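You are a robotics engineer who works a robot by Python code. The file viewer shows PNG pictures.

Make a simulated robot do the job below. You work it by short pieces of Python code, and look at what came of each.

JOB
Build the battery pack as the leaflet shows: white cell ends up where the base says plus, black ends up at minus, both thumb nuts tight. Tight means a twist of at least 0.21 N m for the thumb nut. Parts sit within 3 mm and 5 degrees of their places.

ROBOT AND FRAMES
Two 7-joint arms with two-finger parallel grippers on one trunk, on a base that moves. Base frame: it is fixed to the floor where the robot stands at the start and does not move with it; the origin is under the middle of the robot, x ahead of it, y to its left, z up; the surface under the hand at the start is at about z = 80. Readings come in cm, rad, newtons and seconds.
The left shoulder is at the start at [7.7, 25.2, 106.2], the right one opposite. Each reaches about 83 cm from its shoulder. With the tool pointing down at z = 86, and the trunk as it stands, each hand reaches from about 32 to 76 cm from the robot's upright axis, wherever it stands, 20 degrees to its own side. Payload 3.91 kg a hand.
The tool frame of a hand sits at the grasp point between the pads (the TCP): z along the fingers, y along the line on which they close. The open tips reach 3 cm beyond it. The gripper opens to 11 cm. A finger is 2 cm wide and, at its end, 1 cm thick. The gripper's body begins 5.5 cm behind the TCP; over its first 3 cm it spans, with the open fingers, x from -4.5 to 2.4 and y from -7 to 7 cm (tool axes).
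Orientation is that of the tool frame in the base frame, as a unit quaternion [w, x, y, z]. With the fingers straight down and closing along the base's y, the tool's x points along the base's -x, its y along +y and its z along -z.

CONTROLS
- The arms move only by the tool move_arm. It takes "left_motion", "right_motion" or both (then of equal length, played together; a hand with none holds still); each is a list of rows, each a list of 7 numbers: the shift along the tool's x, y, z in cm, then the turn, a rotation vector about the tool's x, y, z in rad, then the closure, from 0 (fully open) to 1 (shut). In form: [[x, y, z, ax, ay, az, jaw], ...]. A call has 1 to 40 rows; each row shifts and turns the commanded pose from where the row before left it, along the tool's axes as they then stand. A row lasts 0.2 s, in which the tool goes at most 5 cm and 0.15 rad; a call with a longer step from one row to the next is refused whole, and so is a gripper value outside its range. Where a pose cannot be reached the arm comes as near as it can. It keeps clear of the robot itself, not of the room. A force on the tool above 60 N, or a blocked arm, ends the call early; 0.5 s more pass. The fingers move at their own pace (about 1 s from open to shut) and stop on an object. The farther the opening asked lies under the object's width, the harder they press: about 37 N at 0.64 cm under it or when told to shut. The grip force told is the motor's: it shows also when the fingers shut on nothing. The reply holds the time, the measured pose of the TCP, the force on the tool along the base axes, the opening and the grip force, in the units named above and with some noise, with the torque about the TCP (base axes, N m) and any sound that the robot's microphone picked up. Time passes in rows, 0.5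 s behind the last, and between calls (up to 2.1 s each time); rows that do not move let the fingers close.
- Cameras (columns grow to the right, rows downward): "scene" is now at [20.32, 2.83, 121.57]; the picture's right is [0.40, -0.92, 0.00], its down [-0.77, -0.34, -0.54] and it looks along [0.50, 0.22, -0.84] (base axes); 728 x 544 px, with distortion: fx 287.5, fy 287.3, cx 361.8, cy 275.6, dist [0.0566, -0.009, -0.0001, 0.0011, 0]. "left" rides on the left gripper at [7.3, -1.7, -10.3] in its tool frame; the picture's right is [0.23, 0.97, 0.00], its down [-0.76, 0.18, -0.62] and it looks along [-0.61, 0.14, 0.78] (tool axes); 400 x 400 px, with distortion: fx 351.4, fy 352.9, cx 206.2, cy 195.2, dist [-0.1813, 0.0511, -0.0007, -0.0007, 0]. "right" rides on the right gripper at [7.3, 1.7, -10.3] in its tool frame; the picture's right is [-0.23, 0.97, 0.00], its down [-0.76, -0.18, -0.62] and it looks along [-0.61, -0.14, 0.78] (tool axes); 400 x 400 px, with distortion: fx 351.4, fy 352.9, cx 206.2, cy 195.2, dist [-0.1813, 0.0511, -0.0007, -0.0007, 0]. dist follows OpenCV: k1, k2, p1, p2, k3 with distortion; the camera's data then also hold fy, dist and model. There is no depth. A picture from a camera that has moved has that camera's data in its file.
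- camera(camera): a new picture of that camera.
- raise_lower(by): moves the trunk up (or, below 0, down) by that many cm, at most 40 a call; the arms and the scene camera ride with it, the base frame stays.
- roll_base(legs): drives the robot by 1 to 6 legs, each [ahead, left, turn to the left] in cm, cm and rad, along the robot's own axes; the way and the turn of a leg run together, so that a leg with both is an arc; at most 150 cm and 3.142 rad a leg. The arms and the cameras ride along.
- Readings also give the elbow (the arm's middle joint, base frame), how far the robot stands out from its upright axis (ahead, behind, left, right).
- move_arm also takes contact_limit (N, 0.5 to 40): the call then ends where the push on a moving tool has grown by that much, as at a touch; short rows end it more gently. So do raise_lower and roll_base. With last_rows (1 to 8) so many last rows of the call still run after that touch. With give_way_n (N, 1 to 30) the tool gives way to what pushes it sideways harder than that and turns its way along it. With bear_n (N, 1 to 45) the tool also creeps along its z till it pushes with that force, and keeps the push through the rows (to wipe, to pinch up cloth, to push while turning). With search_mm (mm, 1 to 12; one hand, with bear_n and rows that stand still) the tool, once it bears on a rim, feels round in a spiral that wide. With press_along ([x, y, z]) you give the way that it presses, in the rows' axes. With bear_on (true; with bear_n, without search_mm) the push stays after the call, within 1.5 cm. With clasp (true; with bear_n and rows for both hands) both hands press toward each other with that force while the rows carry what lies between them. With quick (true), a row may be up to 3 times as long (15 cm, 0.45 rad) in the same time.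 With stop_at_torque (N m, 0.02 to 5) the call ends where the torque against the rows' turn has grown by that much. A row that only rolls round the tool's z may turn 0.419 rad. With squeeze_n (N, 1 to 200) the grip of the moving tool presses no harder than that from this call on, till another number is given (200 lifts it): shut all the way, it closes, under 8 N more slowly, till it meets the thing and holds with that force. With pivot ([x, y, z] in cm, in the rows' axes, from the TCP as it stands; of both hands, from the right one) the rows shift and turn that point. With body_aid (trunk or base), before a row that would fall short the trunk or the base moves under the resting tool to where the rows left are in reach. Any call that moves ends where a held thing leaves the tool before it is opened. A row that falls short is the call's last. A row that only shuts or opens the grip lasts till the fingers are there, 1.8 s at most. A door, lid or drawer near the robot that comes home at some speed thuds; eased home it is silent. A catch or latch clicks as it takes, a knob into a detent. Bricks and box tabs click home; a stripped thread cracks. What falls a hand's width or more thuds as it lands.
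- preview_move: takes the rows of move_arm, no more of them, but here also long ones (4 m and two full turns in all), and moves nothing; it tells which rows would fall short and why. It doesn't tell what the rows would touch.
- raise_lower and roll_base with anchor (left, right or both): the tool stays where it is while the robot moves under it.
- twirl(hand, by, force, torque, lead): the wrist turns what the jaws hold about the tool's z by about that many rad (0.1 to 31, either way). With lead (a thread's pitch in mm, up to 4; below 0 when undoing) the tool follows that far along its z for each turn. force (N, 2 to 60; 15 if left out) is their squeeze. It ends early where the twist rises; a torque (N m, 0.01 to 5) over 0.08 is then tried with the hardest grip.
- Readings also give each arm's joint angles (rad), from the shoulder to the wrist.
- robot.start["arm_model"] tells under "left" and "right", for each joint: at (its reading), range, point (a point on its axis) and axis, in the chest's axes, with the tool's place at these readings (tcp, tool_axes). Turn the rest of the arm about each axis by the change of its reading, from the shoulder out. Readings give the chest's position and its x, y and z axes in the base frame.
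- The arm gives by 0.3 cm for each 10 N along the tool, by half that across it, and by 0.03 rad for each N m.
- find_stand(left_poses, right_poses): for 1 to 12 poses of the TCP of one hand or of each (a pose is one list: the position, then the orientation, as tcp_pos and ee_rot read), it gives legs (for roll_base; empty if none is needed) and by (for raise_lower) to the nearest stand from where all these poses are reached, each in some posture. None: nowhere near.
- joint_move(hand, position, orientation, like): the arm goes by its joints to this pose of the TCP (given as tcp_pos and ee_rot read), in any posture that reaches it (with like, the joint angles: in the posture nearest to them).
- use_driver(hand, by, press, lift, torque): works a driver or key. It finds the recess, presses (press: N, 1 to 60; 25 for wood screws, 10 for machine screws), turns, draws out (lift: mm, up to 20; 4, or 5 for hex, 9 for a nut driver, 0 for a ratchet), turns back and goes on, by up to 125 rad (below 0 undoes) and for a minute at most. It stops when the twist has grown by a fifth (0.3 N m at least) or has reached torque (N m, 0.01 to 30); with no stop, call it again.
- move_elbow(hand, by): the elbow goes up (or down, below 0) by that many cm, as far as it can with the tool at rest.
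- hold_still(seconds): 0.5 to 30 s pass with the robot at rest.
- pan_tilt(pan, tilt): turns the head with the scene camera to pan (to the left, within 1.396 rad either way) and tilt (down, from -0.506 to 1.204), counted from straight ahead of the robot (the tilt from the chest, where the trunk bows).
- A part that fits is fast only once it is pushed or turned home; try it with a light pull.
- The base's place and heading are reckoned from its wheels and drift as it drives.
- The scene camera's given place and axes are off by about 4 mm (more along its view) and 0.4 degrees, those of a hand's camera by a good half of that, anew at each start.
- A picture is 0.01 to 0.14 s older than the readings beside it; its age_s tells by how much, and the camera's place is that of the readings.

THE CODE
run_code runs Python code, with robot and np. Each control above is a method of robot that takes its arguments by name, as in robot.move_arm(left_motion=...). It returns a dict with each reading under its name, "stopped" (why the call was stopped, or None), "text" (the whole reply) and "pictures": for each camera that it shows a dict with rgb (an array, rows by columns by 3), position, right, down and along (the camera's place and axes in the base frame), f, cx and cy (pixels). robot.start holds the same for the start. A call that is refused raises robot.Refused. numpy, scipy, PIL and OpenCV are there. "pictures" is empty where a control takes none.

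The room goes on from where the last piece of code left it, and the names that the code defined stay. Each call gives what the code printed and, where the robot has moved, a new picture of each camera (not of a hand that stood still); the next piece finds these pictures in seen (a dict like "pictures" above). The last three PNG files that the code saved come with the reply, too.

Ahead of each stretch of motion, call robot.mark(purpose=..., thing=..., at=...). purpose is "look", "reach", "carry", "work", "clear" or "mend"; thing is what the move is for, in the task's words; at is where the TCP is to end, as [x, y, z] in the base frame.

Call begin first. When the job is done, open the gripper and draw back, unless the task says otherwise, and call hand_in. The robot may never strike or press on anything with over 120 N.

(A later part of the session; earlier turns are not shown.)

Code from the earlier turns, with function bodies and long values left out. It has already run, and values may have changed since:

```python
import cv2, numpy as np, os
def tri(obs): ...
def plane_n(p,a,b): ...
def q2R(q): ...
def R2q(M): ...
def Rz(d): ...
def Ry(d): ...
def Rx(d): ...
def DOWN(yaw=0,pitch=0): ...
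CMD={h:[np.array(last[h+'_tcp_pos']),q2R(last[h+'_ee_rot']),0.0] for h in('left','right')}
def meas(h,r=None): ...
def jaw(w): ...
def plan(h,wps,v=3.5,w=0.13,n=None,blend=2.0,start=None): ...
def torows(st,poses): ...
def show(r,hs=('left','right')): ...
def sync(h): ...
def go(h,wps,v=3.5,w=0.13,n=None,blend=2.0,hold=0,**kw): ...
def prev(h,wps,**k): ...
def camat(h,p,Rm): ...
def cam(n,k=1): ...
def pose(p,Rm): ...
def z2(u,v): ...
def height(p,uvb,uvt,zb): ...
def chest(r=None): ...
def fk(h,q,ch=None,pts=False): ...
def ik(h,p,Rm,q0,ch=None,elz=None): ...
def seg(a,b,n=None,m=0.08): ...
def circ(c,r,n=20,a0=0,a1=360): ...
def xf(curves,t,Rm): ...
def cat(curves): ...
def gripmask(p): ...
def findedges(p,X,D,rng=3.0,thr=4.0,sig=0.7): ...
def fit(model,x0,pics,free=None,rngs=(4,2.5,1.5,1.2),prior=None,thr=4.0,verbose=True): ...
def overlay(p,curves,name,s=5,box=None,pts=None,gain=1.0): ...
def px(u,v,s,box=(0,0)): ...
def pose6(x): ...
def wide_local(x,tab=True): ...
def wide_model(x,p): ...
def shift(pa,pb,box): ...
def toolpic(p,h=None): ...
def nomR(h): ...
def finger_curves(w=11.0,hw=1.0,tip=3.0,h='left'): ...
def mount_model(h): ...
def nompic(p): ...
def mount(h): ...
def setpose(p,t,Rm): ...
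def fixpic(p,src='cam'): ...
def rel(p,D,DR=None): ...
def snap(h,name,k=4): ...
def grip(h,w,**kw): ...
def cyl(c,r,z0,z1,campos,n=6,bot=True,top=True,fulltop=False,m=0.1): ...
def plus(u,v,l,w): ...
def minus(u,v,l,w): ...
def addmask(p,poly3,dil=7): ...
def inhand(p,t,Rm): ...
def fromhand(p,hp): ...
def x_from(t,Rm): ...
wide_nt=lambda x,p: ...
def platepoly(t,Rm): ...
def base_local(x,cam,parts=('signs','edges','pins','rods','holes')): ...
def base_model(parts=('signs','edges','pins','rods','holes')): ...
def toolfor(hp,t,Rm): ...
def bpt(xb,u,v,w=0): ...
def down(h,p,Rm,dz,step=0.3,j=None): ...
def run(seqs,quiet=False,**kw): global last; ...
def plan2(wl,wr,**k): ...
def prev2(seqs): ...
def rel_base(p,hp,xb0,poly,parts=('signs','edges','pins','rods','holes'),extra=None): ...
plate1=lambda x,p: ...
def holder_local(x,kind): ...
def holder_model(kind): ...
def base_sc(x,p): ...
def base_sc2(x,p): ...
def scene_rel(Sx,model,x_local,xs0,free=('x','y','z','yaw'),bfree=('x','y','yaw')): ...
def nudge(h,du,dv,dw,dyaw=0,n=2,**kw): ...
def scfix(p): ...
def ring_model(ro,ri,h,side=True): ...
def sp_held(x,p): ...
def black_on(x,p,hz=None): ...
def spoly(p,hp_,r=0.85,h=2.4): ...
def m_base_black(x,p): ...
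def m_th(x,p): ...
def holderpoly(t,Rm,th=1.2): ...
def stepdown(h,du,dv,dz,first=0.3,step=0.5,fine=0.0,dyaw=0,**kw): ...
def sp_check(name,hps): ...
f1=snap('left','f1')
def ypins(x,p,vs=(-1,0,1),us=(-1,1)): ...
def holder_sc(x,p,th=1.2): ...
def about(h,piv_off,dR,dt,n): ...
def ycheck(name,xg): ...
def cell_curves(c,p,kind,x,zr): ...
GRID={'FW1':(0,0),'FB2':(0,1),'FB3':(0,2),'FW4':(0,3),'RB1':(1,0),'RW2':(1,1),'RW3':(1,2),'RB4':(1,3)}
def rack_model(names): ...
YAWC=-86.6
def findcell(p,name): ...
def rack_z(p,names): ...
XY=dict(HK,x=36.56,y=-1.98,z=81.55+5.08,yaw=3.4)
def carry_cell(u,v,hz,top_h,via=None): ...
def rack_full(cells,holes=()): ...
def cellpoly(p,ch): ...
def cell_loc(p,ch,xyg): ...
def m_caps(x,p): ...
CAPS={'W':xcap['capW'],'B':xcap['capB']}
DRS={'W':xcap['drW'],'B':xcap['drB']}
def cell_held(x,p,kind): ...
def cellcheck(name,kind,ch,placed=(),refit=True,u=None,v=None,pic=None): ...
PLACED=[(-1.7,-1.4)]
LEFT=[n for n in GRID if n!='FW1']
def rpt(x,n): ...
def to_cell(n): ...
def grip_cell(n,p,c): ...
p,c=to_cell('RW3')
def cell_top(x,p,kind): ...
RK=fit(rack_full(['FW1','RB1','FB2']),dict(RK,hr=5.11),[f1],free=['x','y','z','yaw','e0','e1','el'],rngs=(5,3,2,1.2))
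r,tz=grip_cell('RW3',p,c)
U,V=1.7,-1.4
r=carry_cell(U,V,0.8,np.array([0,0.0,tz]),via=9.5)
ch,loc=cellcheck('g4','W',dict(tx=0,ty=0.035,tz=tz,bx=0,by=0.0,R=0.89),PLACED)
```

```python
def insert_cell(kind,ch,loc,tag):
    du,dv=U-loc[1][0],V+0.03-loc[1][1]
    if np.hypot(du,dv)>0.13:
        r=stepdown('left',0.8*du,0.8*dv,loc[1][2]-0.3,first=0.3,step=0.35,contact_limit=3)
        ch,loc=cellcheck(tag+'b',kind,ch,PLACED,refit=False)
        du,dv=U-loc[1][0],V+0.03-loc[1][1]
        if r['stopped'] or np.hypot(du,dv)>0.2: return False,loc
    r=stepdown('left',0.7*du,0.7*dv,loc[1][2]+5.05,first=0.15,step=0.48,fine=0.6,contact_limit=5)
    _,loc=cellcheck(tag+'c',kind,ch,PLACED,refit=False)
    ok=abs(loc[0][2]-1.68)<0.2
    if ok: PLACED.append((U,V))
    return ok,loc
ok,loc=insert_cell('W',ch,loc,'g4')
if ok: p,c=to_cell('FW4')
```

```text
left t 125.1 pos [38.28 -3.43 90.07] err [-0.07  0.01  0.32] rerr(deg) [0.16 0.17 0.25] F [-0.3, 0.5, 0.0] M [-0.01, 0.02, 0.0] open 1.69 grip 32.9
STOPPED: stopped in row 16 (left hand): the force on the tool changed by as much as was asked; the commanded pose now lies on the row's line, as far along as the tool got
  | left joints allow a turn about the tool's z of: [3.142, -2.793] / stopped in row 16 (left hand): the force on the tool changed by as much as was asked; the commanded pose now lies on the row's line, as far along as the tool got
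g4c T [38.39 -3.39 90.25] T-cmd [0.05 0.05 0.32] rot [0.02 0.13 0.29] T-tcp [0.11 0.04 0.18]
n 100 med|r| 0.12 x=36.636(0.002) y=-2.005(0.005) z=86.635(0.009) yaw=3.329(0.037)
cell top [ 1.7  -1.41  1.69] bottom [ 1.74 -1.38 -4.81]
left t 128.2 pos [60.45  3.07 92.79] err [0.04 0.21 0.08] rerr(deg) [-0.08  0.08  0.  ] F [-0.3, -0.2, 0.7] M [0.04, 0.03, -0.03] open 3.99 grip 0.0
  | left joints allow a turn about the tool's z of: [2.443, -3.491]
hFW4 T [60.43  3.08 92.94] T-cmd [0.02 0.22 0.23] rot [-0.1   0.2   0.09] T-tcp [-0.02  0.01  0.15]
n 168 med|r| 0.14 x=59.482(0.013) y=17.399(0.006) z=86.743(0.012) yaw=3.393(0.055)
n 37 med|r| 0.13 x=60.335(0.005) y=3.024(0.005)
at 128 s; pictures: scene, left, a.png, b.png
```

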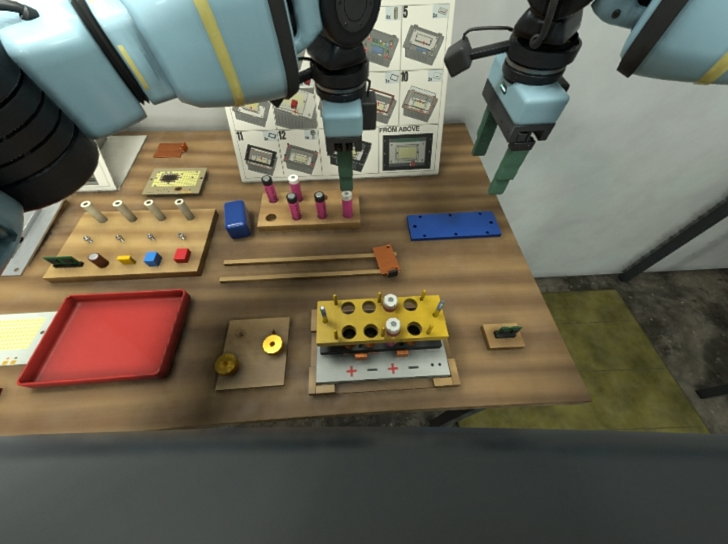

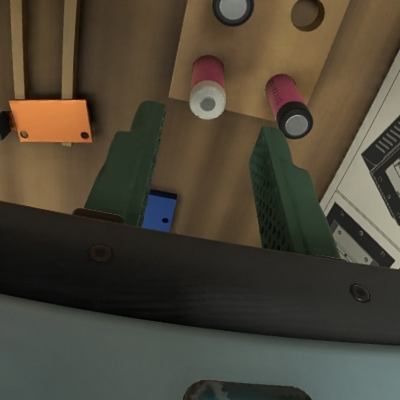

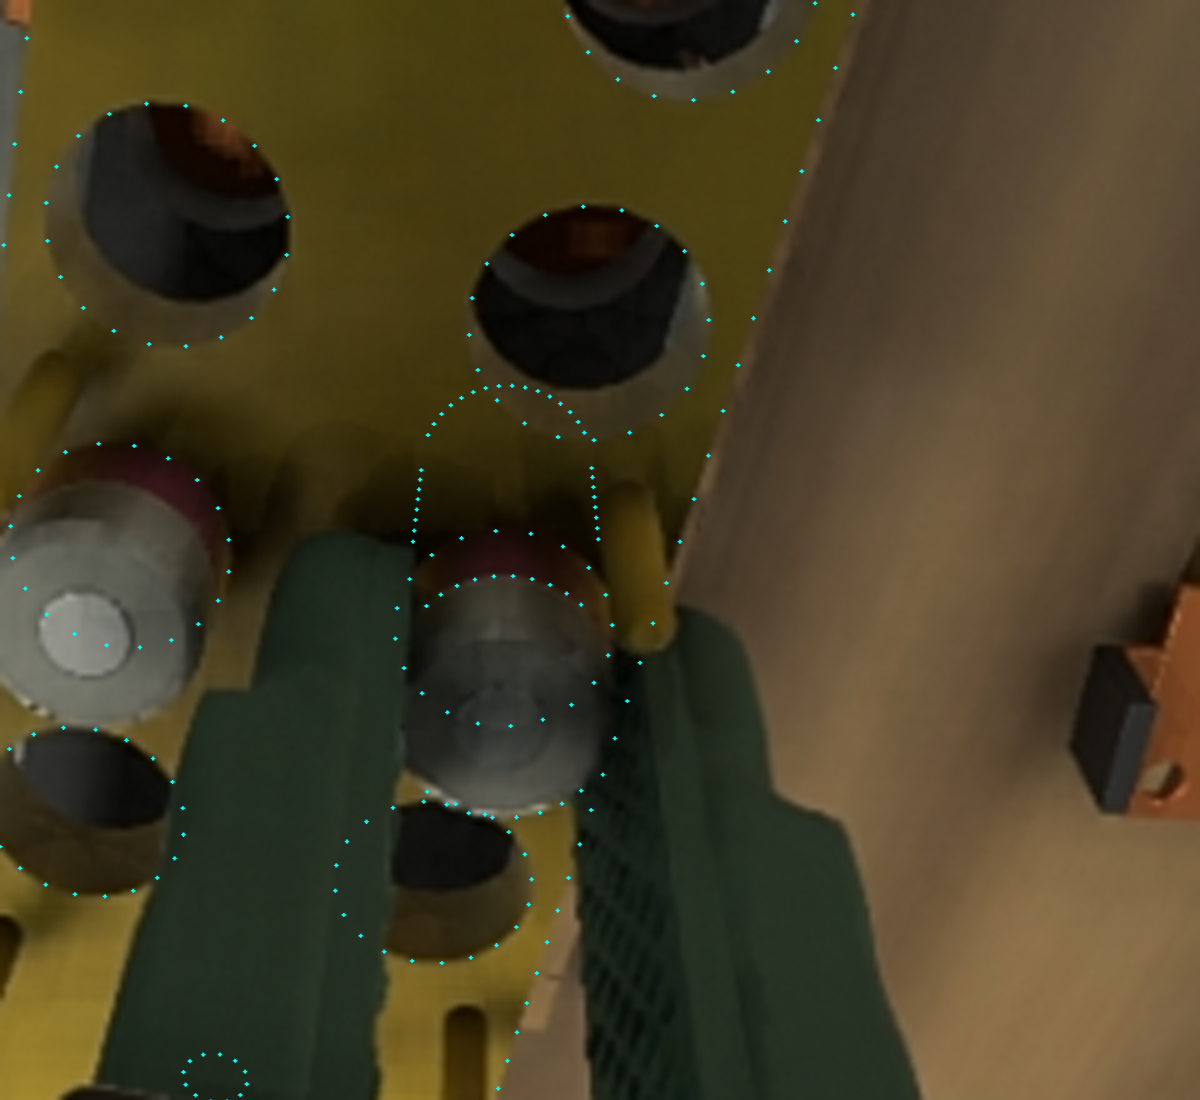

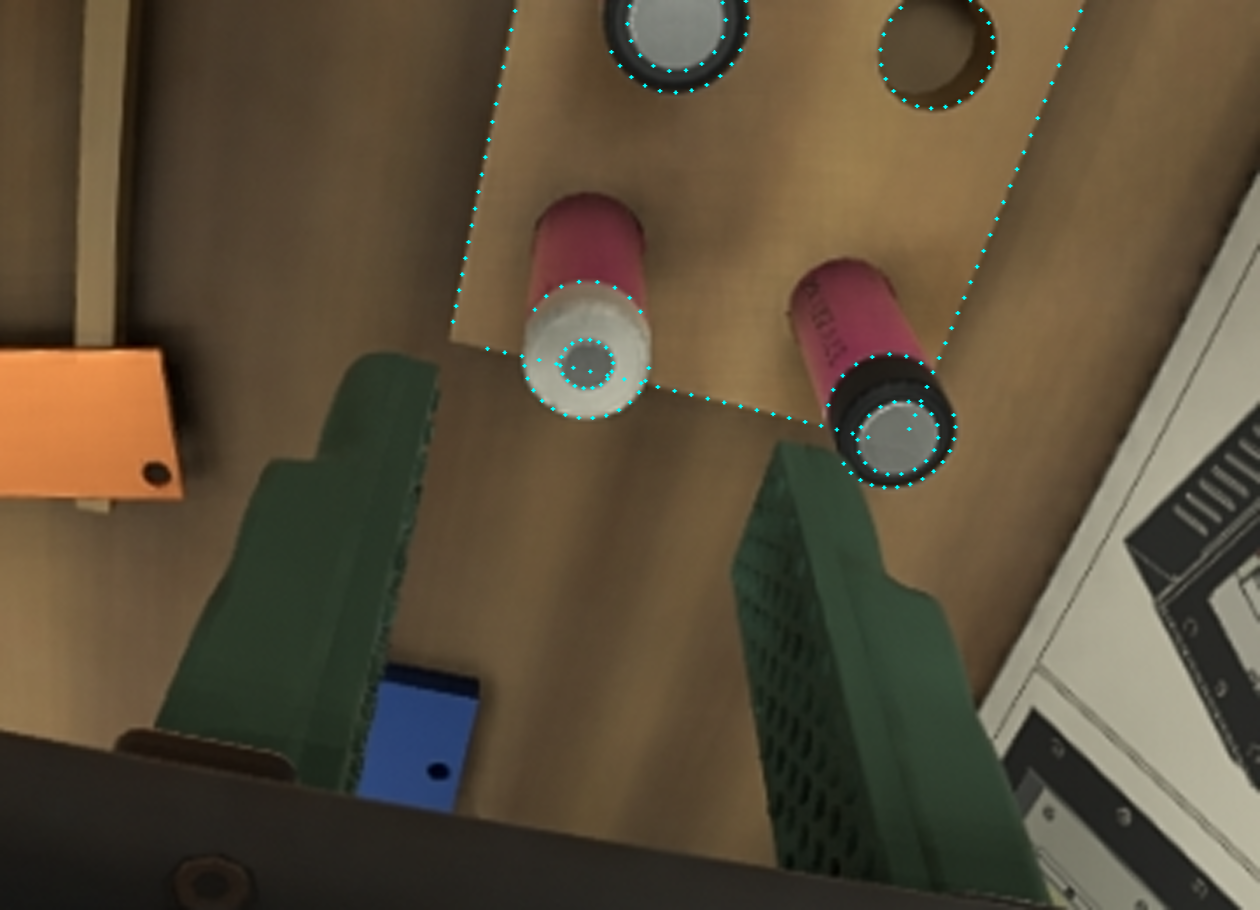

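```python
def do_cell(n,p,c,u,v,via):
    global U,V
    r,tz=grip_cell(n,p,c)
    assert 1.6<r['left_opening']<1.85 and 1.4<tz<2.15
    U,V=u,v
    r=carry_cell(U,V,0.7,np.array([0,0.0,tz]),via=via)
    assert not r['stopped'] and 1.6<r['left_opening']<1.85
    ch,loc=cellcheck('j'+n,n[1],dict(tx=0,ty=0.035,tz=tz,bx=0,by=0.03,R=0.89),PLACED)
    import shutil; shutil.copy('a.png','c.png')
    assert abs(ch['bx']-ch['tx'])<0.15 and abs(ch['by']-0.035)<0.13 and np.hypot(loc[1][0]-U,loc[1][1]-V)<0.5
    return insert_cell(n[1],ch,loc,'j'+n)
ok,loc=do_cell('FW4',p,c,-1.7,4.2,7)
if ok: p,c=to_cell('RW2')
```

```text
left t 130.3 pos [60.24  3.01 88.48] err [-0.07  0.21  0.22] rerr(deg) [-0.16 -0.21  0.18] F [0.0, 0.7, 0.9] M [-0.01, 0.01, 0.01] open 1.69 grip 26.1
  | left joints allow a turn about the tool's z of: [2.443, -3.491]
iFW4 T [60.37  2.98 88.39] T-cmd [0.05 0.18 0.13] rot [-0.12 -0.35  0.17] T-tcp [ 0.13 -0.03 -0.09]
n 137 med|r| 0.16 x=59.548(0.011) y=17.450(0.006) z=86.603(0.008) yaw=3.330(0.049)
top z in hand 1.79
left t 133.4 pos [34.52  2.12 95.6 ] err [-0.13  0.15  0.05] rerr(deg) [-0.08 -0.08  0.16] F [-0.3, 0.0, 0.1] M [-0.04, 0.02, -0.05] open 1.69 grip 26.3
  | left joints allow a turn about the tool's z of: [3.316, -2.967]
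jFW4 T [34.55  2.11 95.66] T-cmd [-0.1   0.14  0.11] rot [-0.06 -0.17  0.13] T-tcp [ 0.03 -0.01  0.06]
n 41 med|r| 0.19 tx=0.086(0.007) bx=0.139(0.008) by=-0.028(0.012)
n 97 med|r| 0.10 x=36.609(0.006) y=-1.994(0.006) z=86.564(0.017) yaw=3.229(0.052)
cell top [-1.78  4.3   7.31] bottom [-1.83  4.34  0.81]
left t 134.1 pos [34.81  1.97 95.01] err [ 0.05  0.08 -0.03] rerr(deg) [-0.08 -0.08  0.16] F [-0.7, 0.1, -0.3] M [0.03, 0.01, 0.0] open 1.69 grip 26.2
  | left joints allow a turn about the tool's z of: [3.316, -2.967]
jFW4b T [34.82  1.94 95.18] T-cmd [0.07 0.05 0.14] rot [-0.11 -0.15  0.08] T-tcp [ 0.01 -0.03  0.17]
n 92 med|r| 0.14 x=36.648(0.007) y=-2.112(0.007) z=86.617(0.018) yaw=3.162(0.065)
cell top [-1.56  4.23  6.77] bottom [-1.61  4.27  0.27]
left t 137.8 pos [34.63  1.95 90.03] err [-0.06  0.09  0.31] rerr(deg) [-0.08 -0.08  0.16] F [-0.1, -0.4, 0.4] M [-0.03, -0.03, -0.02] open 1.69 grip 26.2
STOPPED: stopped in row 14 (left hand): the force on the tool changed by as much as was asked; the commanded pose now lies on the row's line, as far along as the tool got
  | left joints allow a turn about the tool's z of: [3.316, -2.618] / stopped in row 14 (left hand): the force on the tool changed by as much as was asked; the commanded pose now lies on the row's line, as far along as the tool got
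jFW4c T [34.71  1.92 90.13] T-cmd [0.01 0.06 0.07] rot [-0.11 -0.21  0.17] T-tcp [ 0.08 -0.03  0.1 ]
n 59 med|r| 0.17 x=36.642(0.012) y=-2.092(0.006) z=86.734(0.018) yaw=3.621(0.088)
cell top [-1.64  4.21  1.61] bottom [-1.68  4.25 -4.89]
left t 141.4 pos [64.46 12.99 92.55] err [-0.17  0.26 -0.16] rerr(deg) [0.   0.   0.33] F [-0.2, -0.4, -0.1] M [0.04, 0.0, -0.03] open 4.0 grip 0.1
  | left joints allow a turn about the tool's z of: [2.094, -3.665]
hRW2 T [64.48 13.01 92.61] T-cmd [-0.14  0.28 -0.1 ] rot [-0.    0.07  0.4 ] T-tcp [0.02 0.02 0.06]
n 254 med|r| 0.14 x=59.409(0.003) y=17.404(0.005) z=86.676(0.009) yaw=3.360(0.025)
n 40 med|r| 0.16 x=64.486(0.005) y=12.898(0.005)
at 141 s; pictures: scene, left, c.png, a.png, b.png
```

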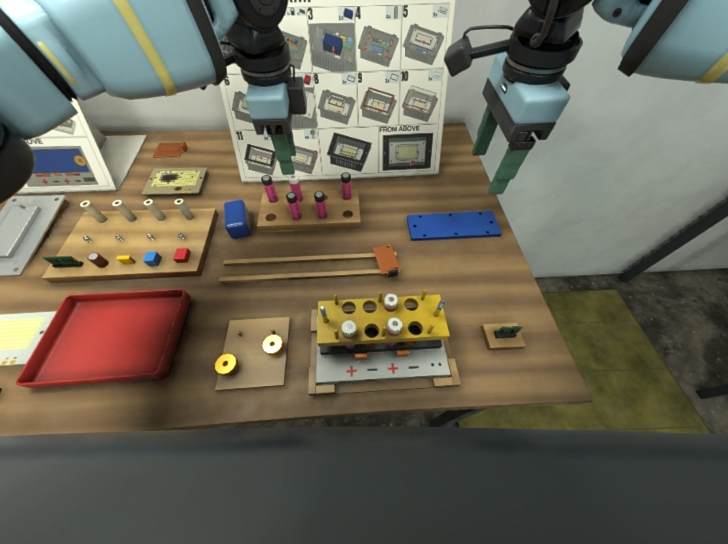

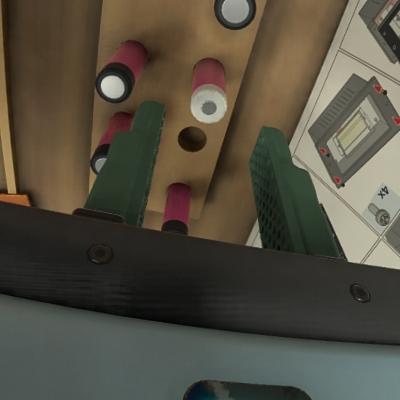

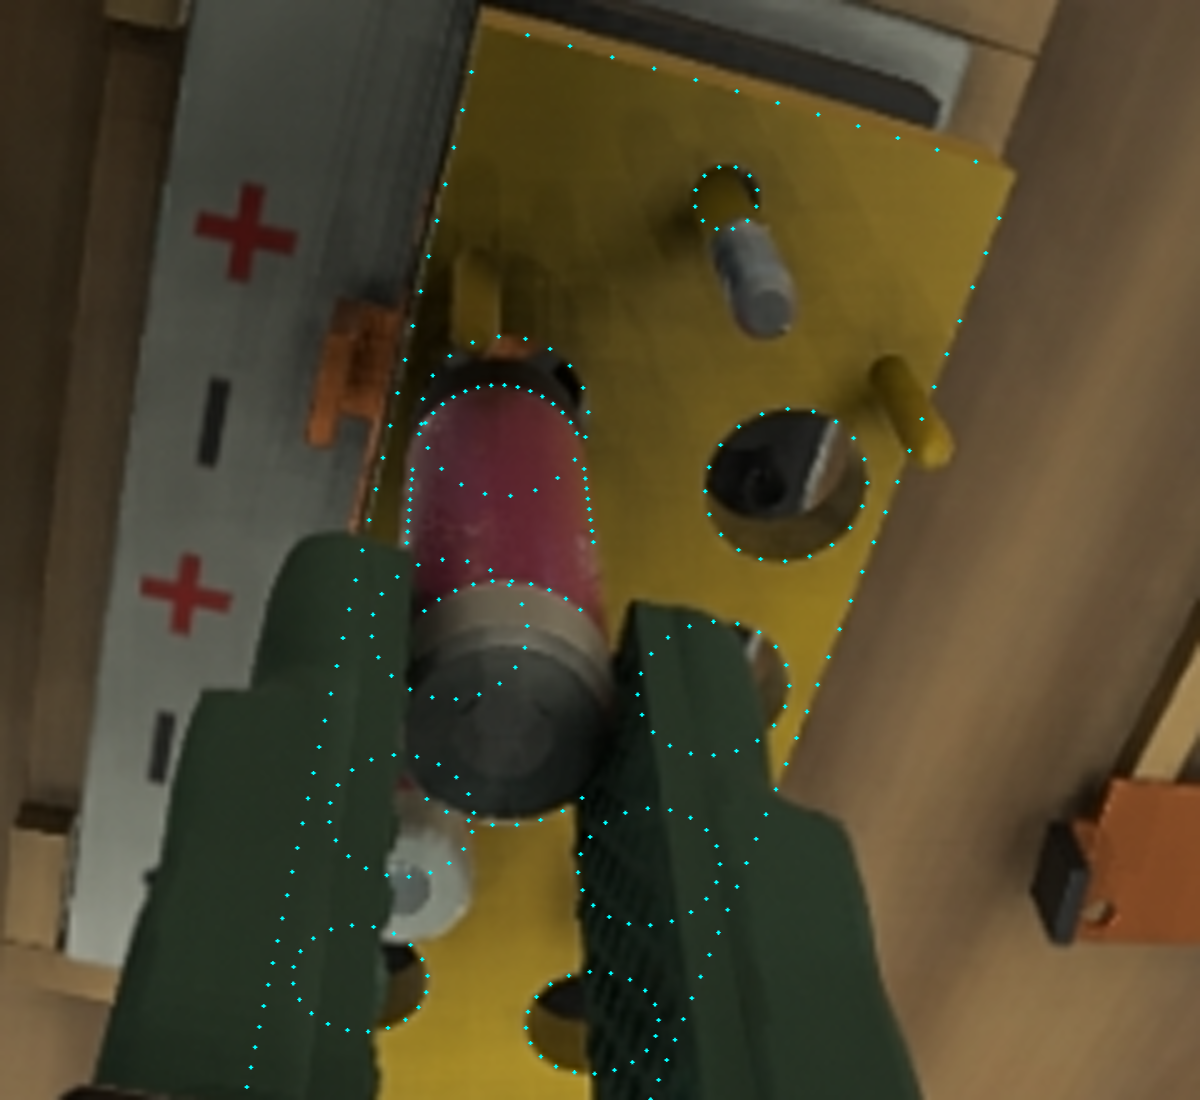

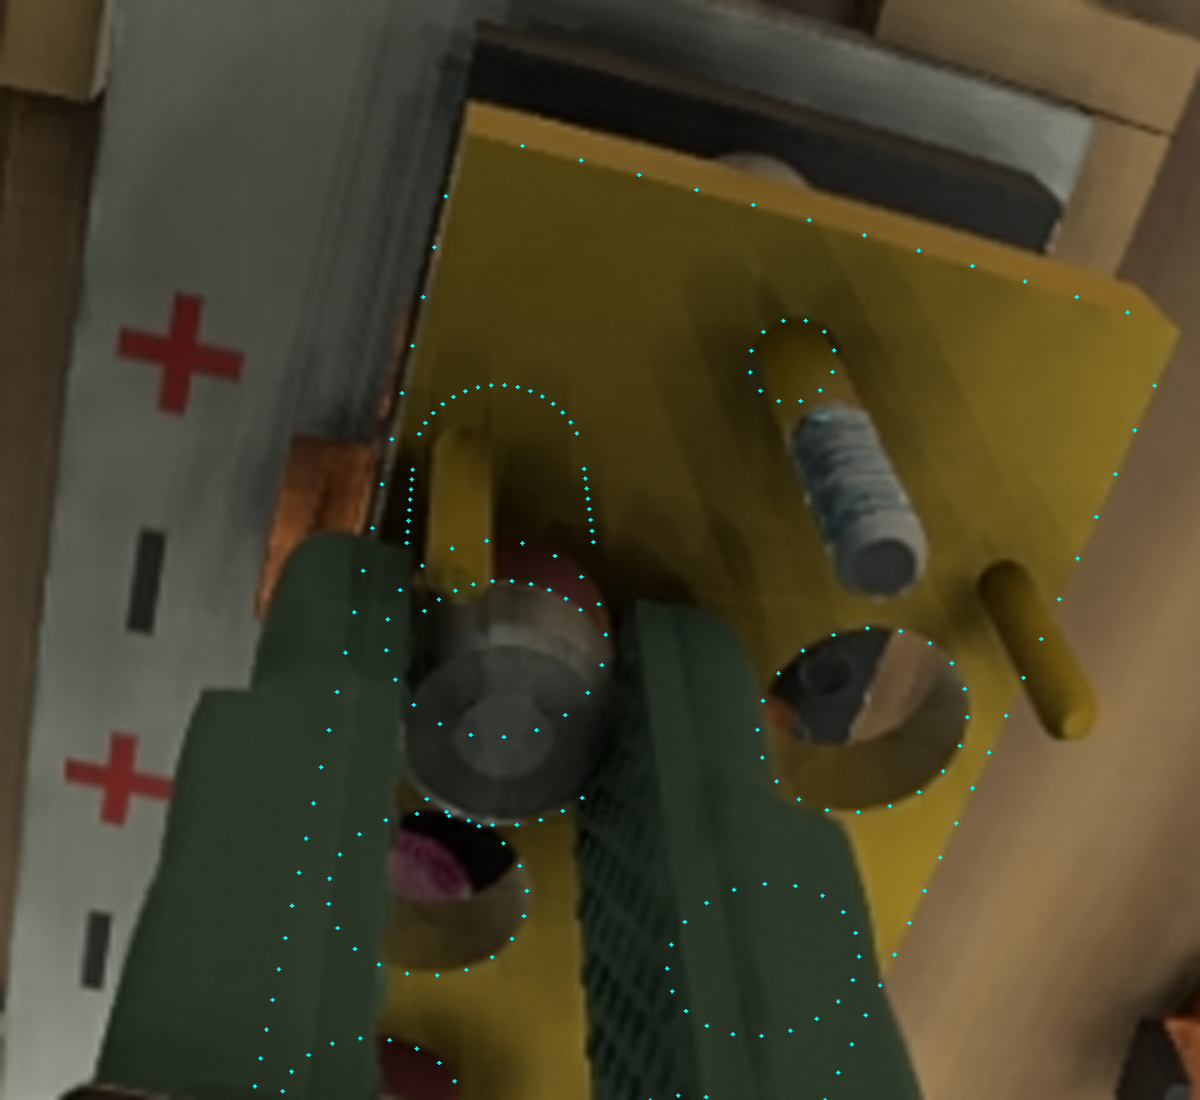

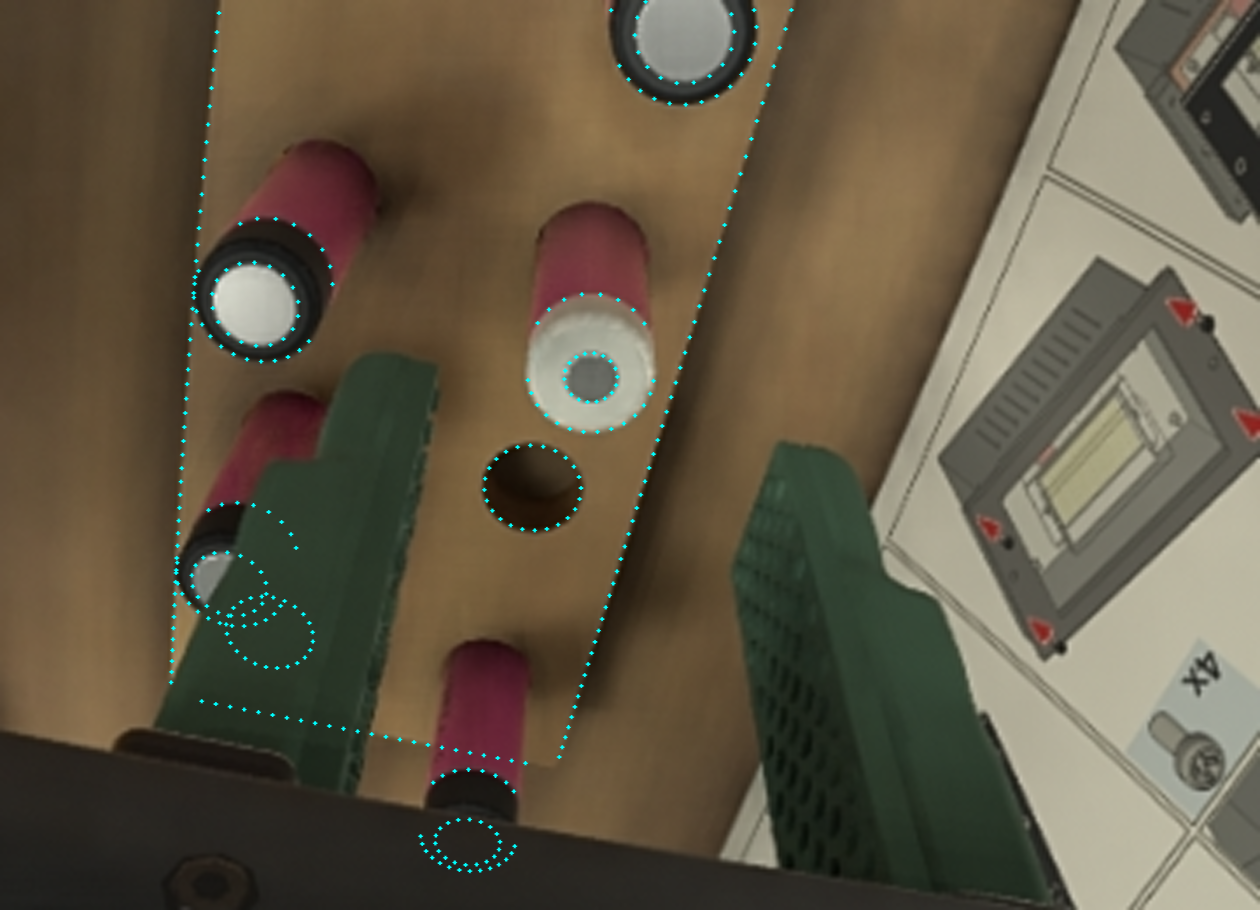

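```python
def insert_cell(kind,ch,loc,tag):
    du,dv=U-loc[1][0],V+0.03-loc[1][1]
    cu=lambda d:(max(d-0.1,0.0) if d>0 else 0.8*d)
    if np.hypot(du,dv)>0.2:
        r=stepdown('left',cu(du),0.9*dv,loc[1][2]-0.3,first=0.3,step=0.35,contact_limit=3)
        ch,loc=cellcheck(tag+'b',kind,ch,PLACED,refit=False)
        du,dv=U-loc[1][0],V+0.03-loc[1][1]
        if r['stopped'] or np.hypot(du,dv)>0.2: return False,loc
        cu=lambda d:0.6*d
    r=stepdown('left',cu(du),0.8*dv,loc[1][2]+5.05,first=0.2,step=0.48,fine=0.6,contact_limit=5)
    _,loc=cellcheck(tag+'c',kind,ch,PLACED,refit=False)
    ok=abs(loc[0][2]-1.68)<0.2
    if ok: PLACED.append((U,V))
    return ok,loc
XY.update(x=36.66,y=-2.03,z=86.56)
ok,loc=do_cell('RW2',p,c,1.7,4.2,9.5)
if ok: p,c=to_cell('FB3')
```

```text
left t 143.4 pos [64.6  12.74 88.43] err [-0.03  0.12 -0.1 ] rerr(deg) [-0.25  0.15  0.4 ] F [0.0, 0.4, -0.3] M [-0.04, -0.04, -0.05] open 1.69 grip 33.4
  | left joints allow a turn about the tool's z of: [2.094, -3.665]
iRW2 T [64.62 12.7  88.45] T-cmd [-0.01  0.09 -0.08] rot [-0.14  0.21  0.52] T-tcp [ 0.02 -0.04  0.02]
n 175 med|r| 0.20 x=59.457(0.003) y=17.347(0.005) z=86.704(0.008) yaw=3.431(0.028)
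top z in hand 1.75
left t 146.6 pos [38.21  1.99 95.45] err [ 0.1  -0.12 -0.06] rerr(deg) [-0.25  0.07  0.  ] F [-0.2, -0.7, -0.7] M [0.01, 0.04, -0.01] open 1.69 grip 33.0
  | left joints allow a turn about the tool's z of: [3.142, -2.967]
jRW2 T [38.22  2.09 95.38] T-cmd [ 0.11 -0.03 -0.13] rot [-0.05  0.2   0.08] T-tcp [ 0.01  0.1  -0.07]
n 43 med|r| 0.16 tx=0.130(0.007) bx=0.188(0.009) by=-0.032(0.009)
n 95 med|r| 0.13 x=36.633(0.003) y=-2.145(0.007) z=86.470(0.015) yaw=3.445(0.036)
cell top [1.87 4.26 7.16] bottom [1.78 4.31 0.66]
left t 150.3 pos [38.07  2.08 90.04] err [0.02 0.04 0.24] rerr(deg) [-0.16 -0.    0.  ] F [0.4, 0.4, 1.0] M [0.01, -0.03, -0.03] open 1.69 grip 32.9
STOPPED: stopped in row 15 (left hand): the force on the tool changed by as much as was asked; the commanded pose now lies on the row's line, as far along as the tool got
  | left joints allow a turn about the tool's z of: [3.142, -2.793] / stopped in row 15 (left hand): the force on the tool changed by as much as was asked; the commanded pose now lies on the row's line, as far along as the tool got
jRW2c T [38.08  2.22 90.09] T-cmd [ 0.03  0.17 -0.01] rot [-0.06  0.06  0.13] T-tcp [0.01 0.14 0.05]
n 73 med|r| 0.11 x=36.641(0.005) y=-1.979(0.004) z=86.641(0.009) yaw=3.684(0.053)
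cell top [1.74 4.22 1.7 ] bottom [ 1.67  4.28 -4.8 ]
left t 153.4 pos [60.24  7.9  92.53] err [ 0.12  0.25 -0.18] rerr(deg) [-0.33  0.31  0.41] F [0.2, 0.2, 0.0] M [0.02, 0.04, 0.02] open 4.01 grip 0.0
  | left joints allow a turn about the tool's z of: [2.443, -3.491]
hFB3 T [60.39  7.92 92.46] T-cmd [ 0.27  0.27 -0.25] rot [-0.17  0.3   0.47] T-tcp [ 0.15  0.02 -0.07]
n 199 med|r| 0.21 x=59.618(0.009) y=17.473(0.006) z=86.587(0.012) yaw=3.297(0.058)
n 40 med|r| 0.16 x=60.171(0.005) y=7.889(0.005)
at 153 s; pictures: scene, left, c.png, a.png, b.png
```

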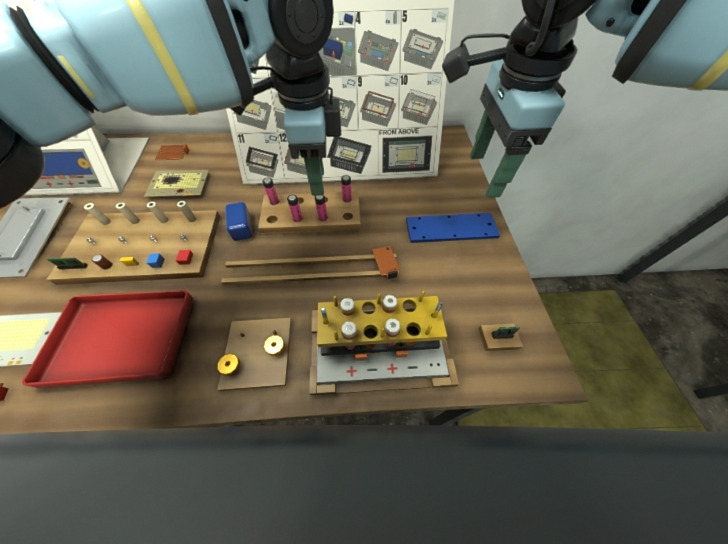

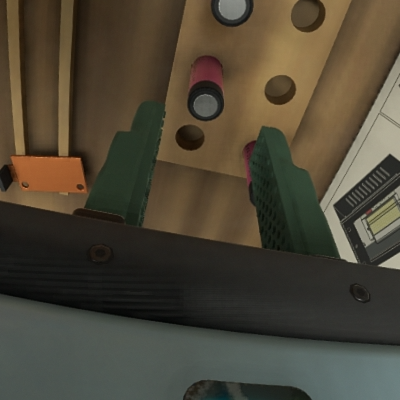

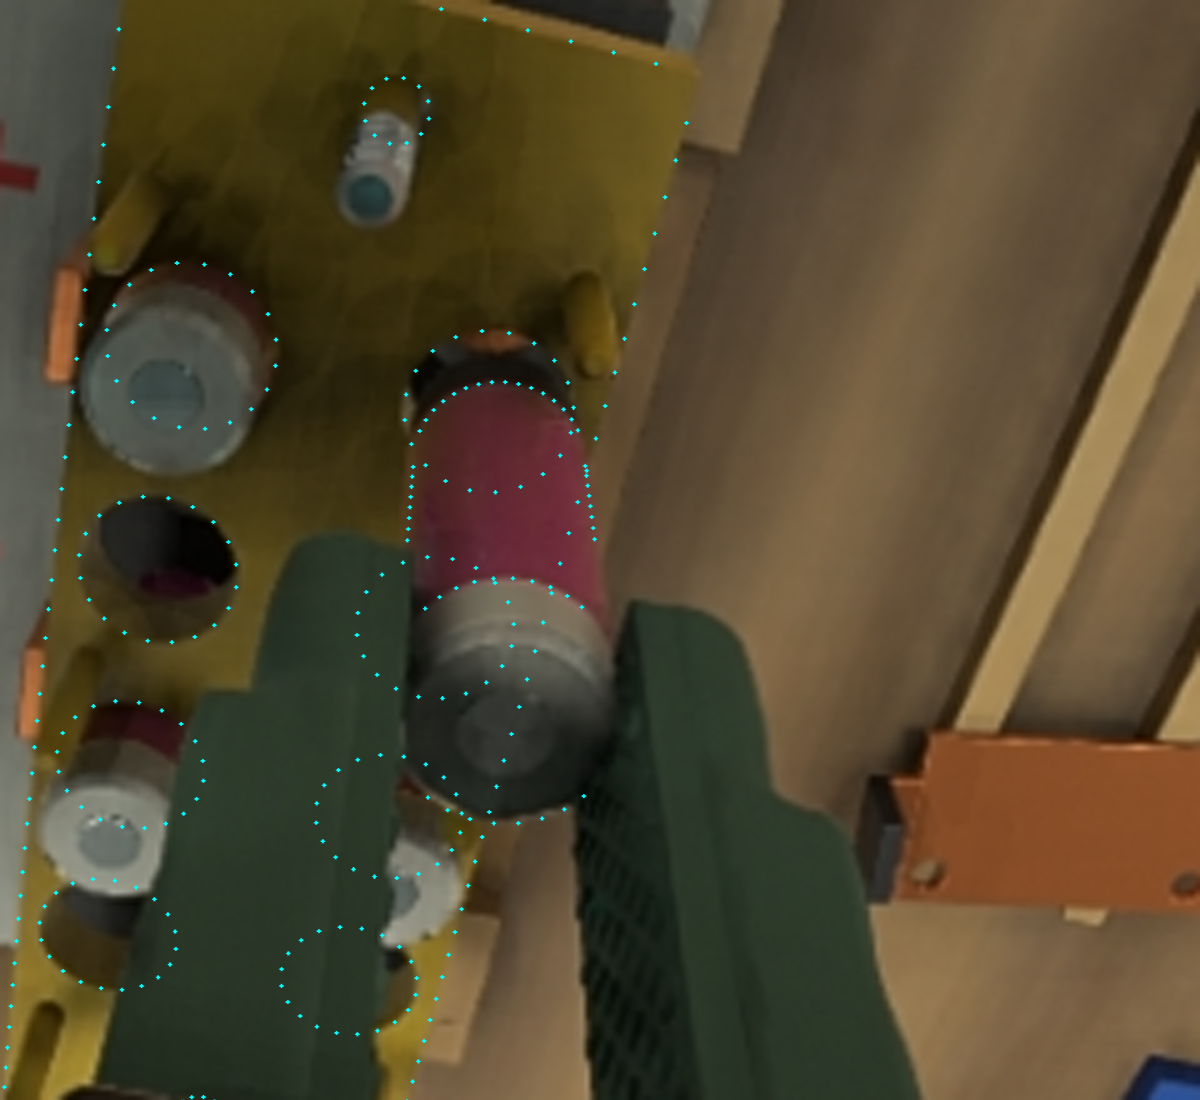

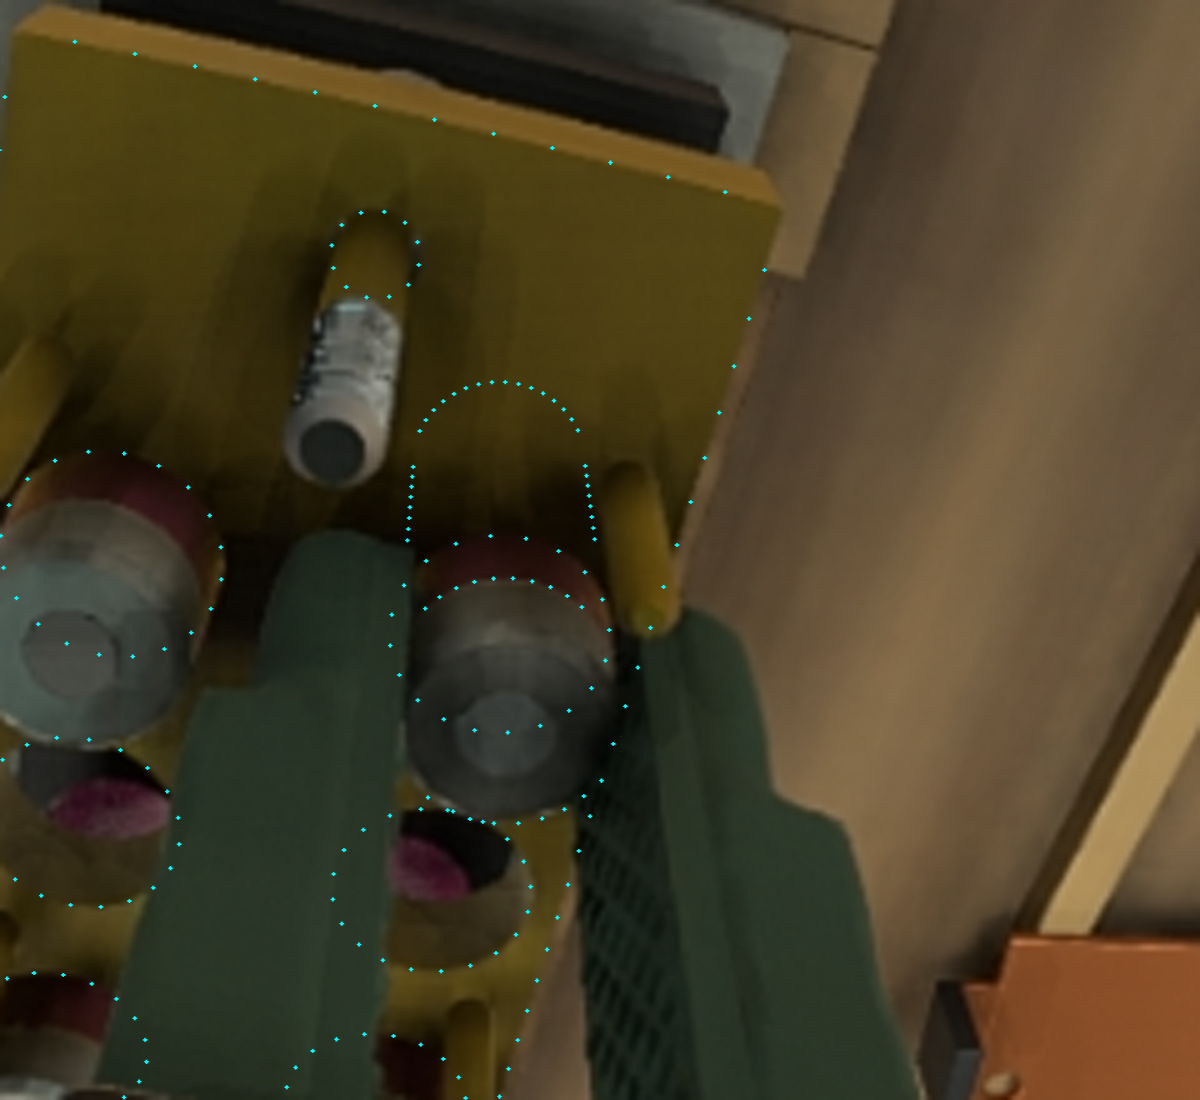

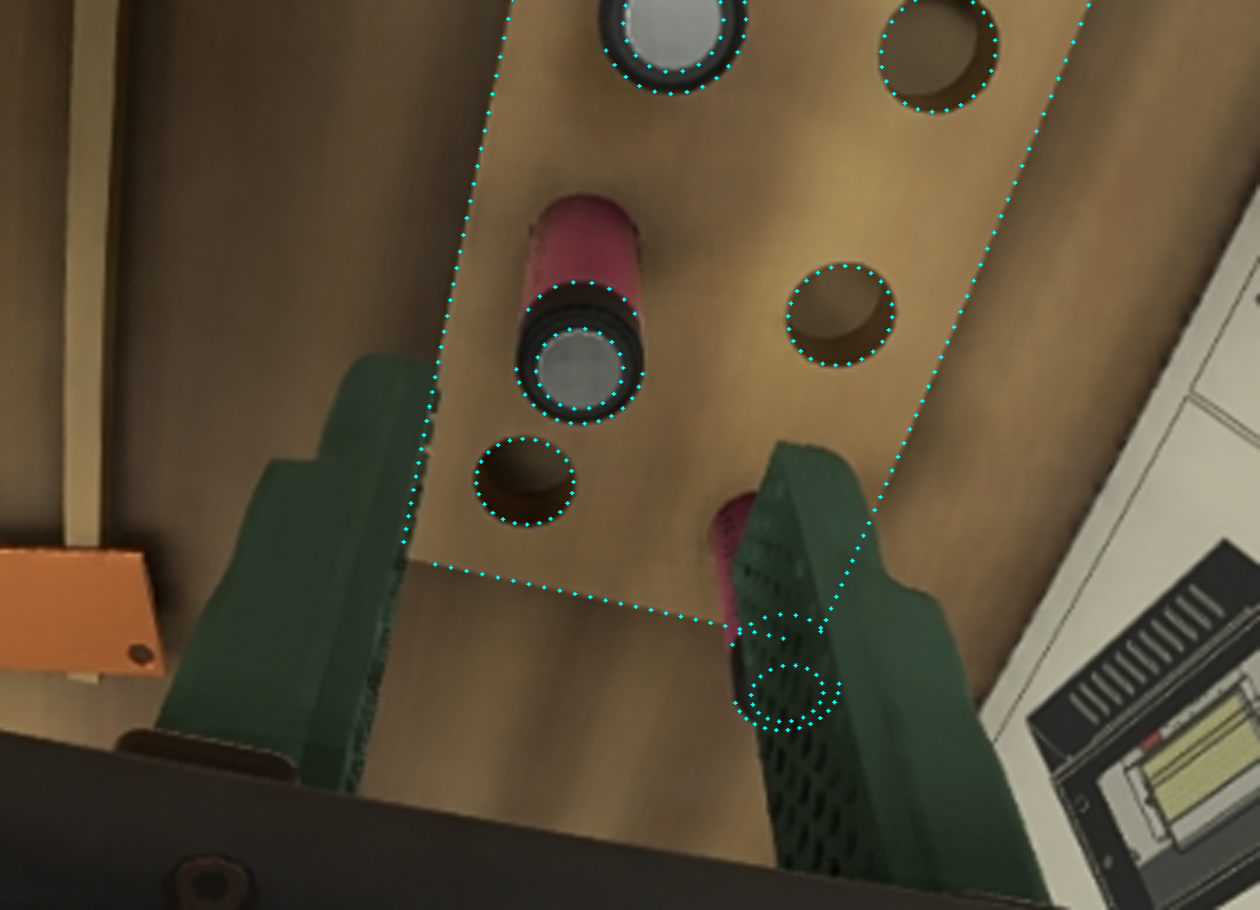

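```python
XY.update(x=36.62,y=-2.03,z=86.56)
ok,loc=do_cell('FB3',p,c,-1.7,-4.2,7)
if ok: p,c=to_cell('RB4')
```

```text
left t 155.3 pos [59.87  7.67 88.49] err [-0.03  0.05 -0.1 ] rerr(deg) [-0.24  0.06 -0.01] F [-0.5, -0.3, -0.5] M [-0.01, 0.01, 0.02] open 1.72 grip 25.9
  | left joints allow a turn about the tool's z of: [2.443, -3.491]
iFB3 T [59.87  7.84 88.4 ] T-cmd [-0.03  0.22 -0.19] rot [-0.41  0.11  0.14] T-tcp [ 0.    0.17 -0.09]
n 138 med|r| 0.21 x=59.372(0.007) y=17.504(0.005) z=86.591(0.009) yaw=3.412(0.051)
top z in hand 1.81
left t 158.4 pos [35.2  -6.49 95.62] err [ 0.03 -0.02  0.05] rerr(deg) [-0.16 -0.    0.  ] F [-0.1, 0.3, -0.8] M [0.0, 0.0, -0.01] open 1.72 grip 27.0
  | left joints allow a turn about the tool's z of: [3.316, -2.793]
jFB3 T [35.27 -6.49 95.5 ] T-cmd [ 0.1  -0.01 -0.06] rot [-0.14 -0.16  0.13] T-tcp [ 0.07  0.   -0.12]
n 61 med|r| 0.19 tx=0.091(0.005) bx=0.159(0.007) by=0.029(0.010)
n 61 med|r| 0.08 x=36.693(0.008) y=-1.971(0.008) z=86.612(0.024) yaw=3.629(0.069)
cell top [-1.66 -4.33  7.09] bottom [-1.65 -4.28  0.59]
left t 159.8 pos [35.29 -6.45 94.63] err [ 0.16 -0.06  4.7 ] rerr(deg) [-0.25  0.07 -0.08] F [-0.7, 0.0, -0.8] M [0.02, 0.03, 0.03] open 1.72 grip 26.5
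STOPPED: stopped in row 4 (left hand): the force on the tool changed by as much as was asked; the commanded pose now lies on the row's line, as far along as the tool got
  | left joints allow a turn about the tool's z of: [3.316, -2.793] / stopped in row 4 (left hand): the force on the tool changed by as much as was asked; the commanded pose now lies on the row's line, as far along as the tool got
jFB3c T [35.33 -6.34 94.85] T-cmd [0.2  0.05 0.27] rot [-0.23  0.07  0.12] T-tcp [0.04 0.11 0.22]
n 54 med|r| 0.14 x=36.622(0.007) y=-1.874(0.013) z=87.059(0.021) yaw=3.483(0.087)
cell top [-1.53 -4.3   5.98] bottom [-1.55 -4.25 -0.52]
at 160 s; pictures: scene, left, c.png, a.png
```

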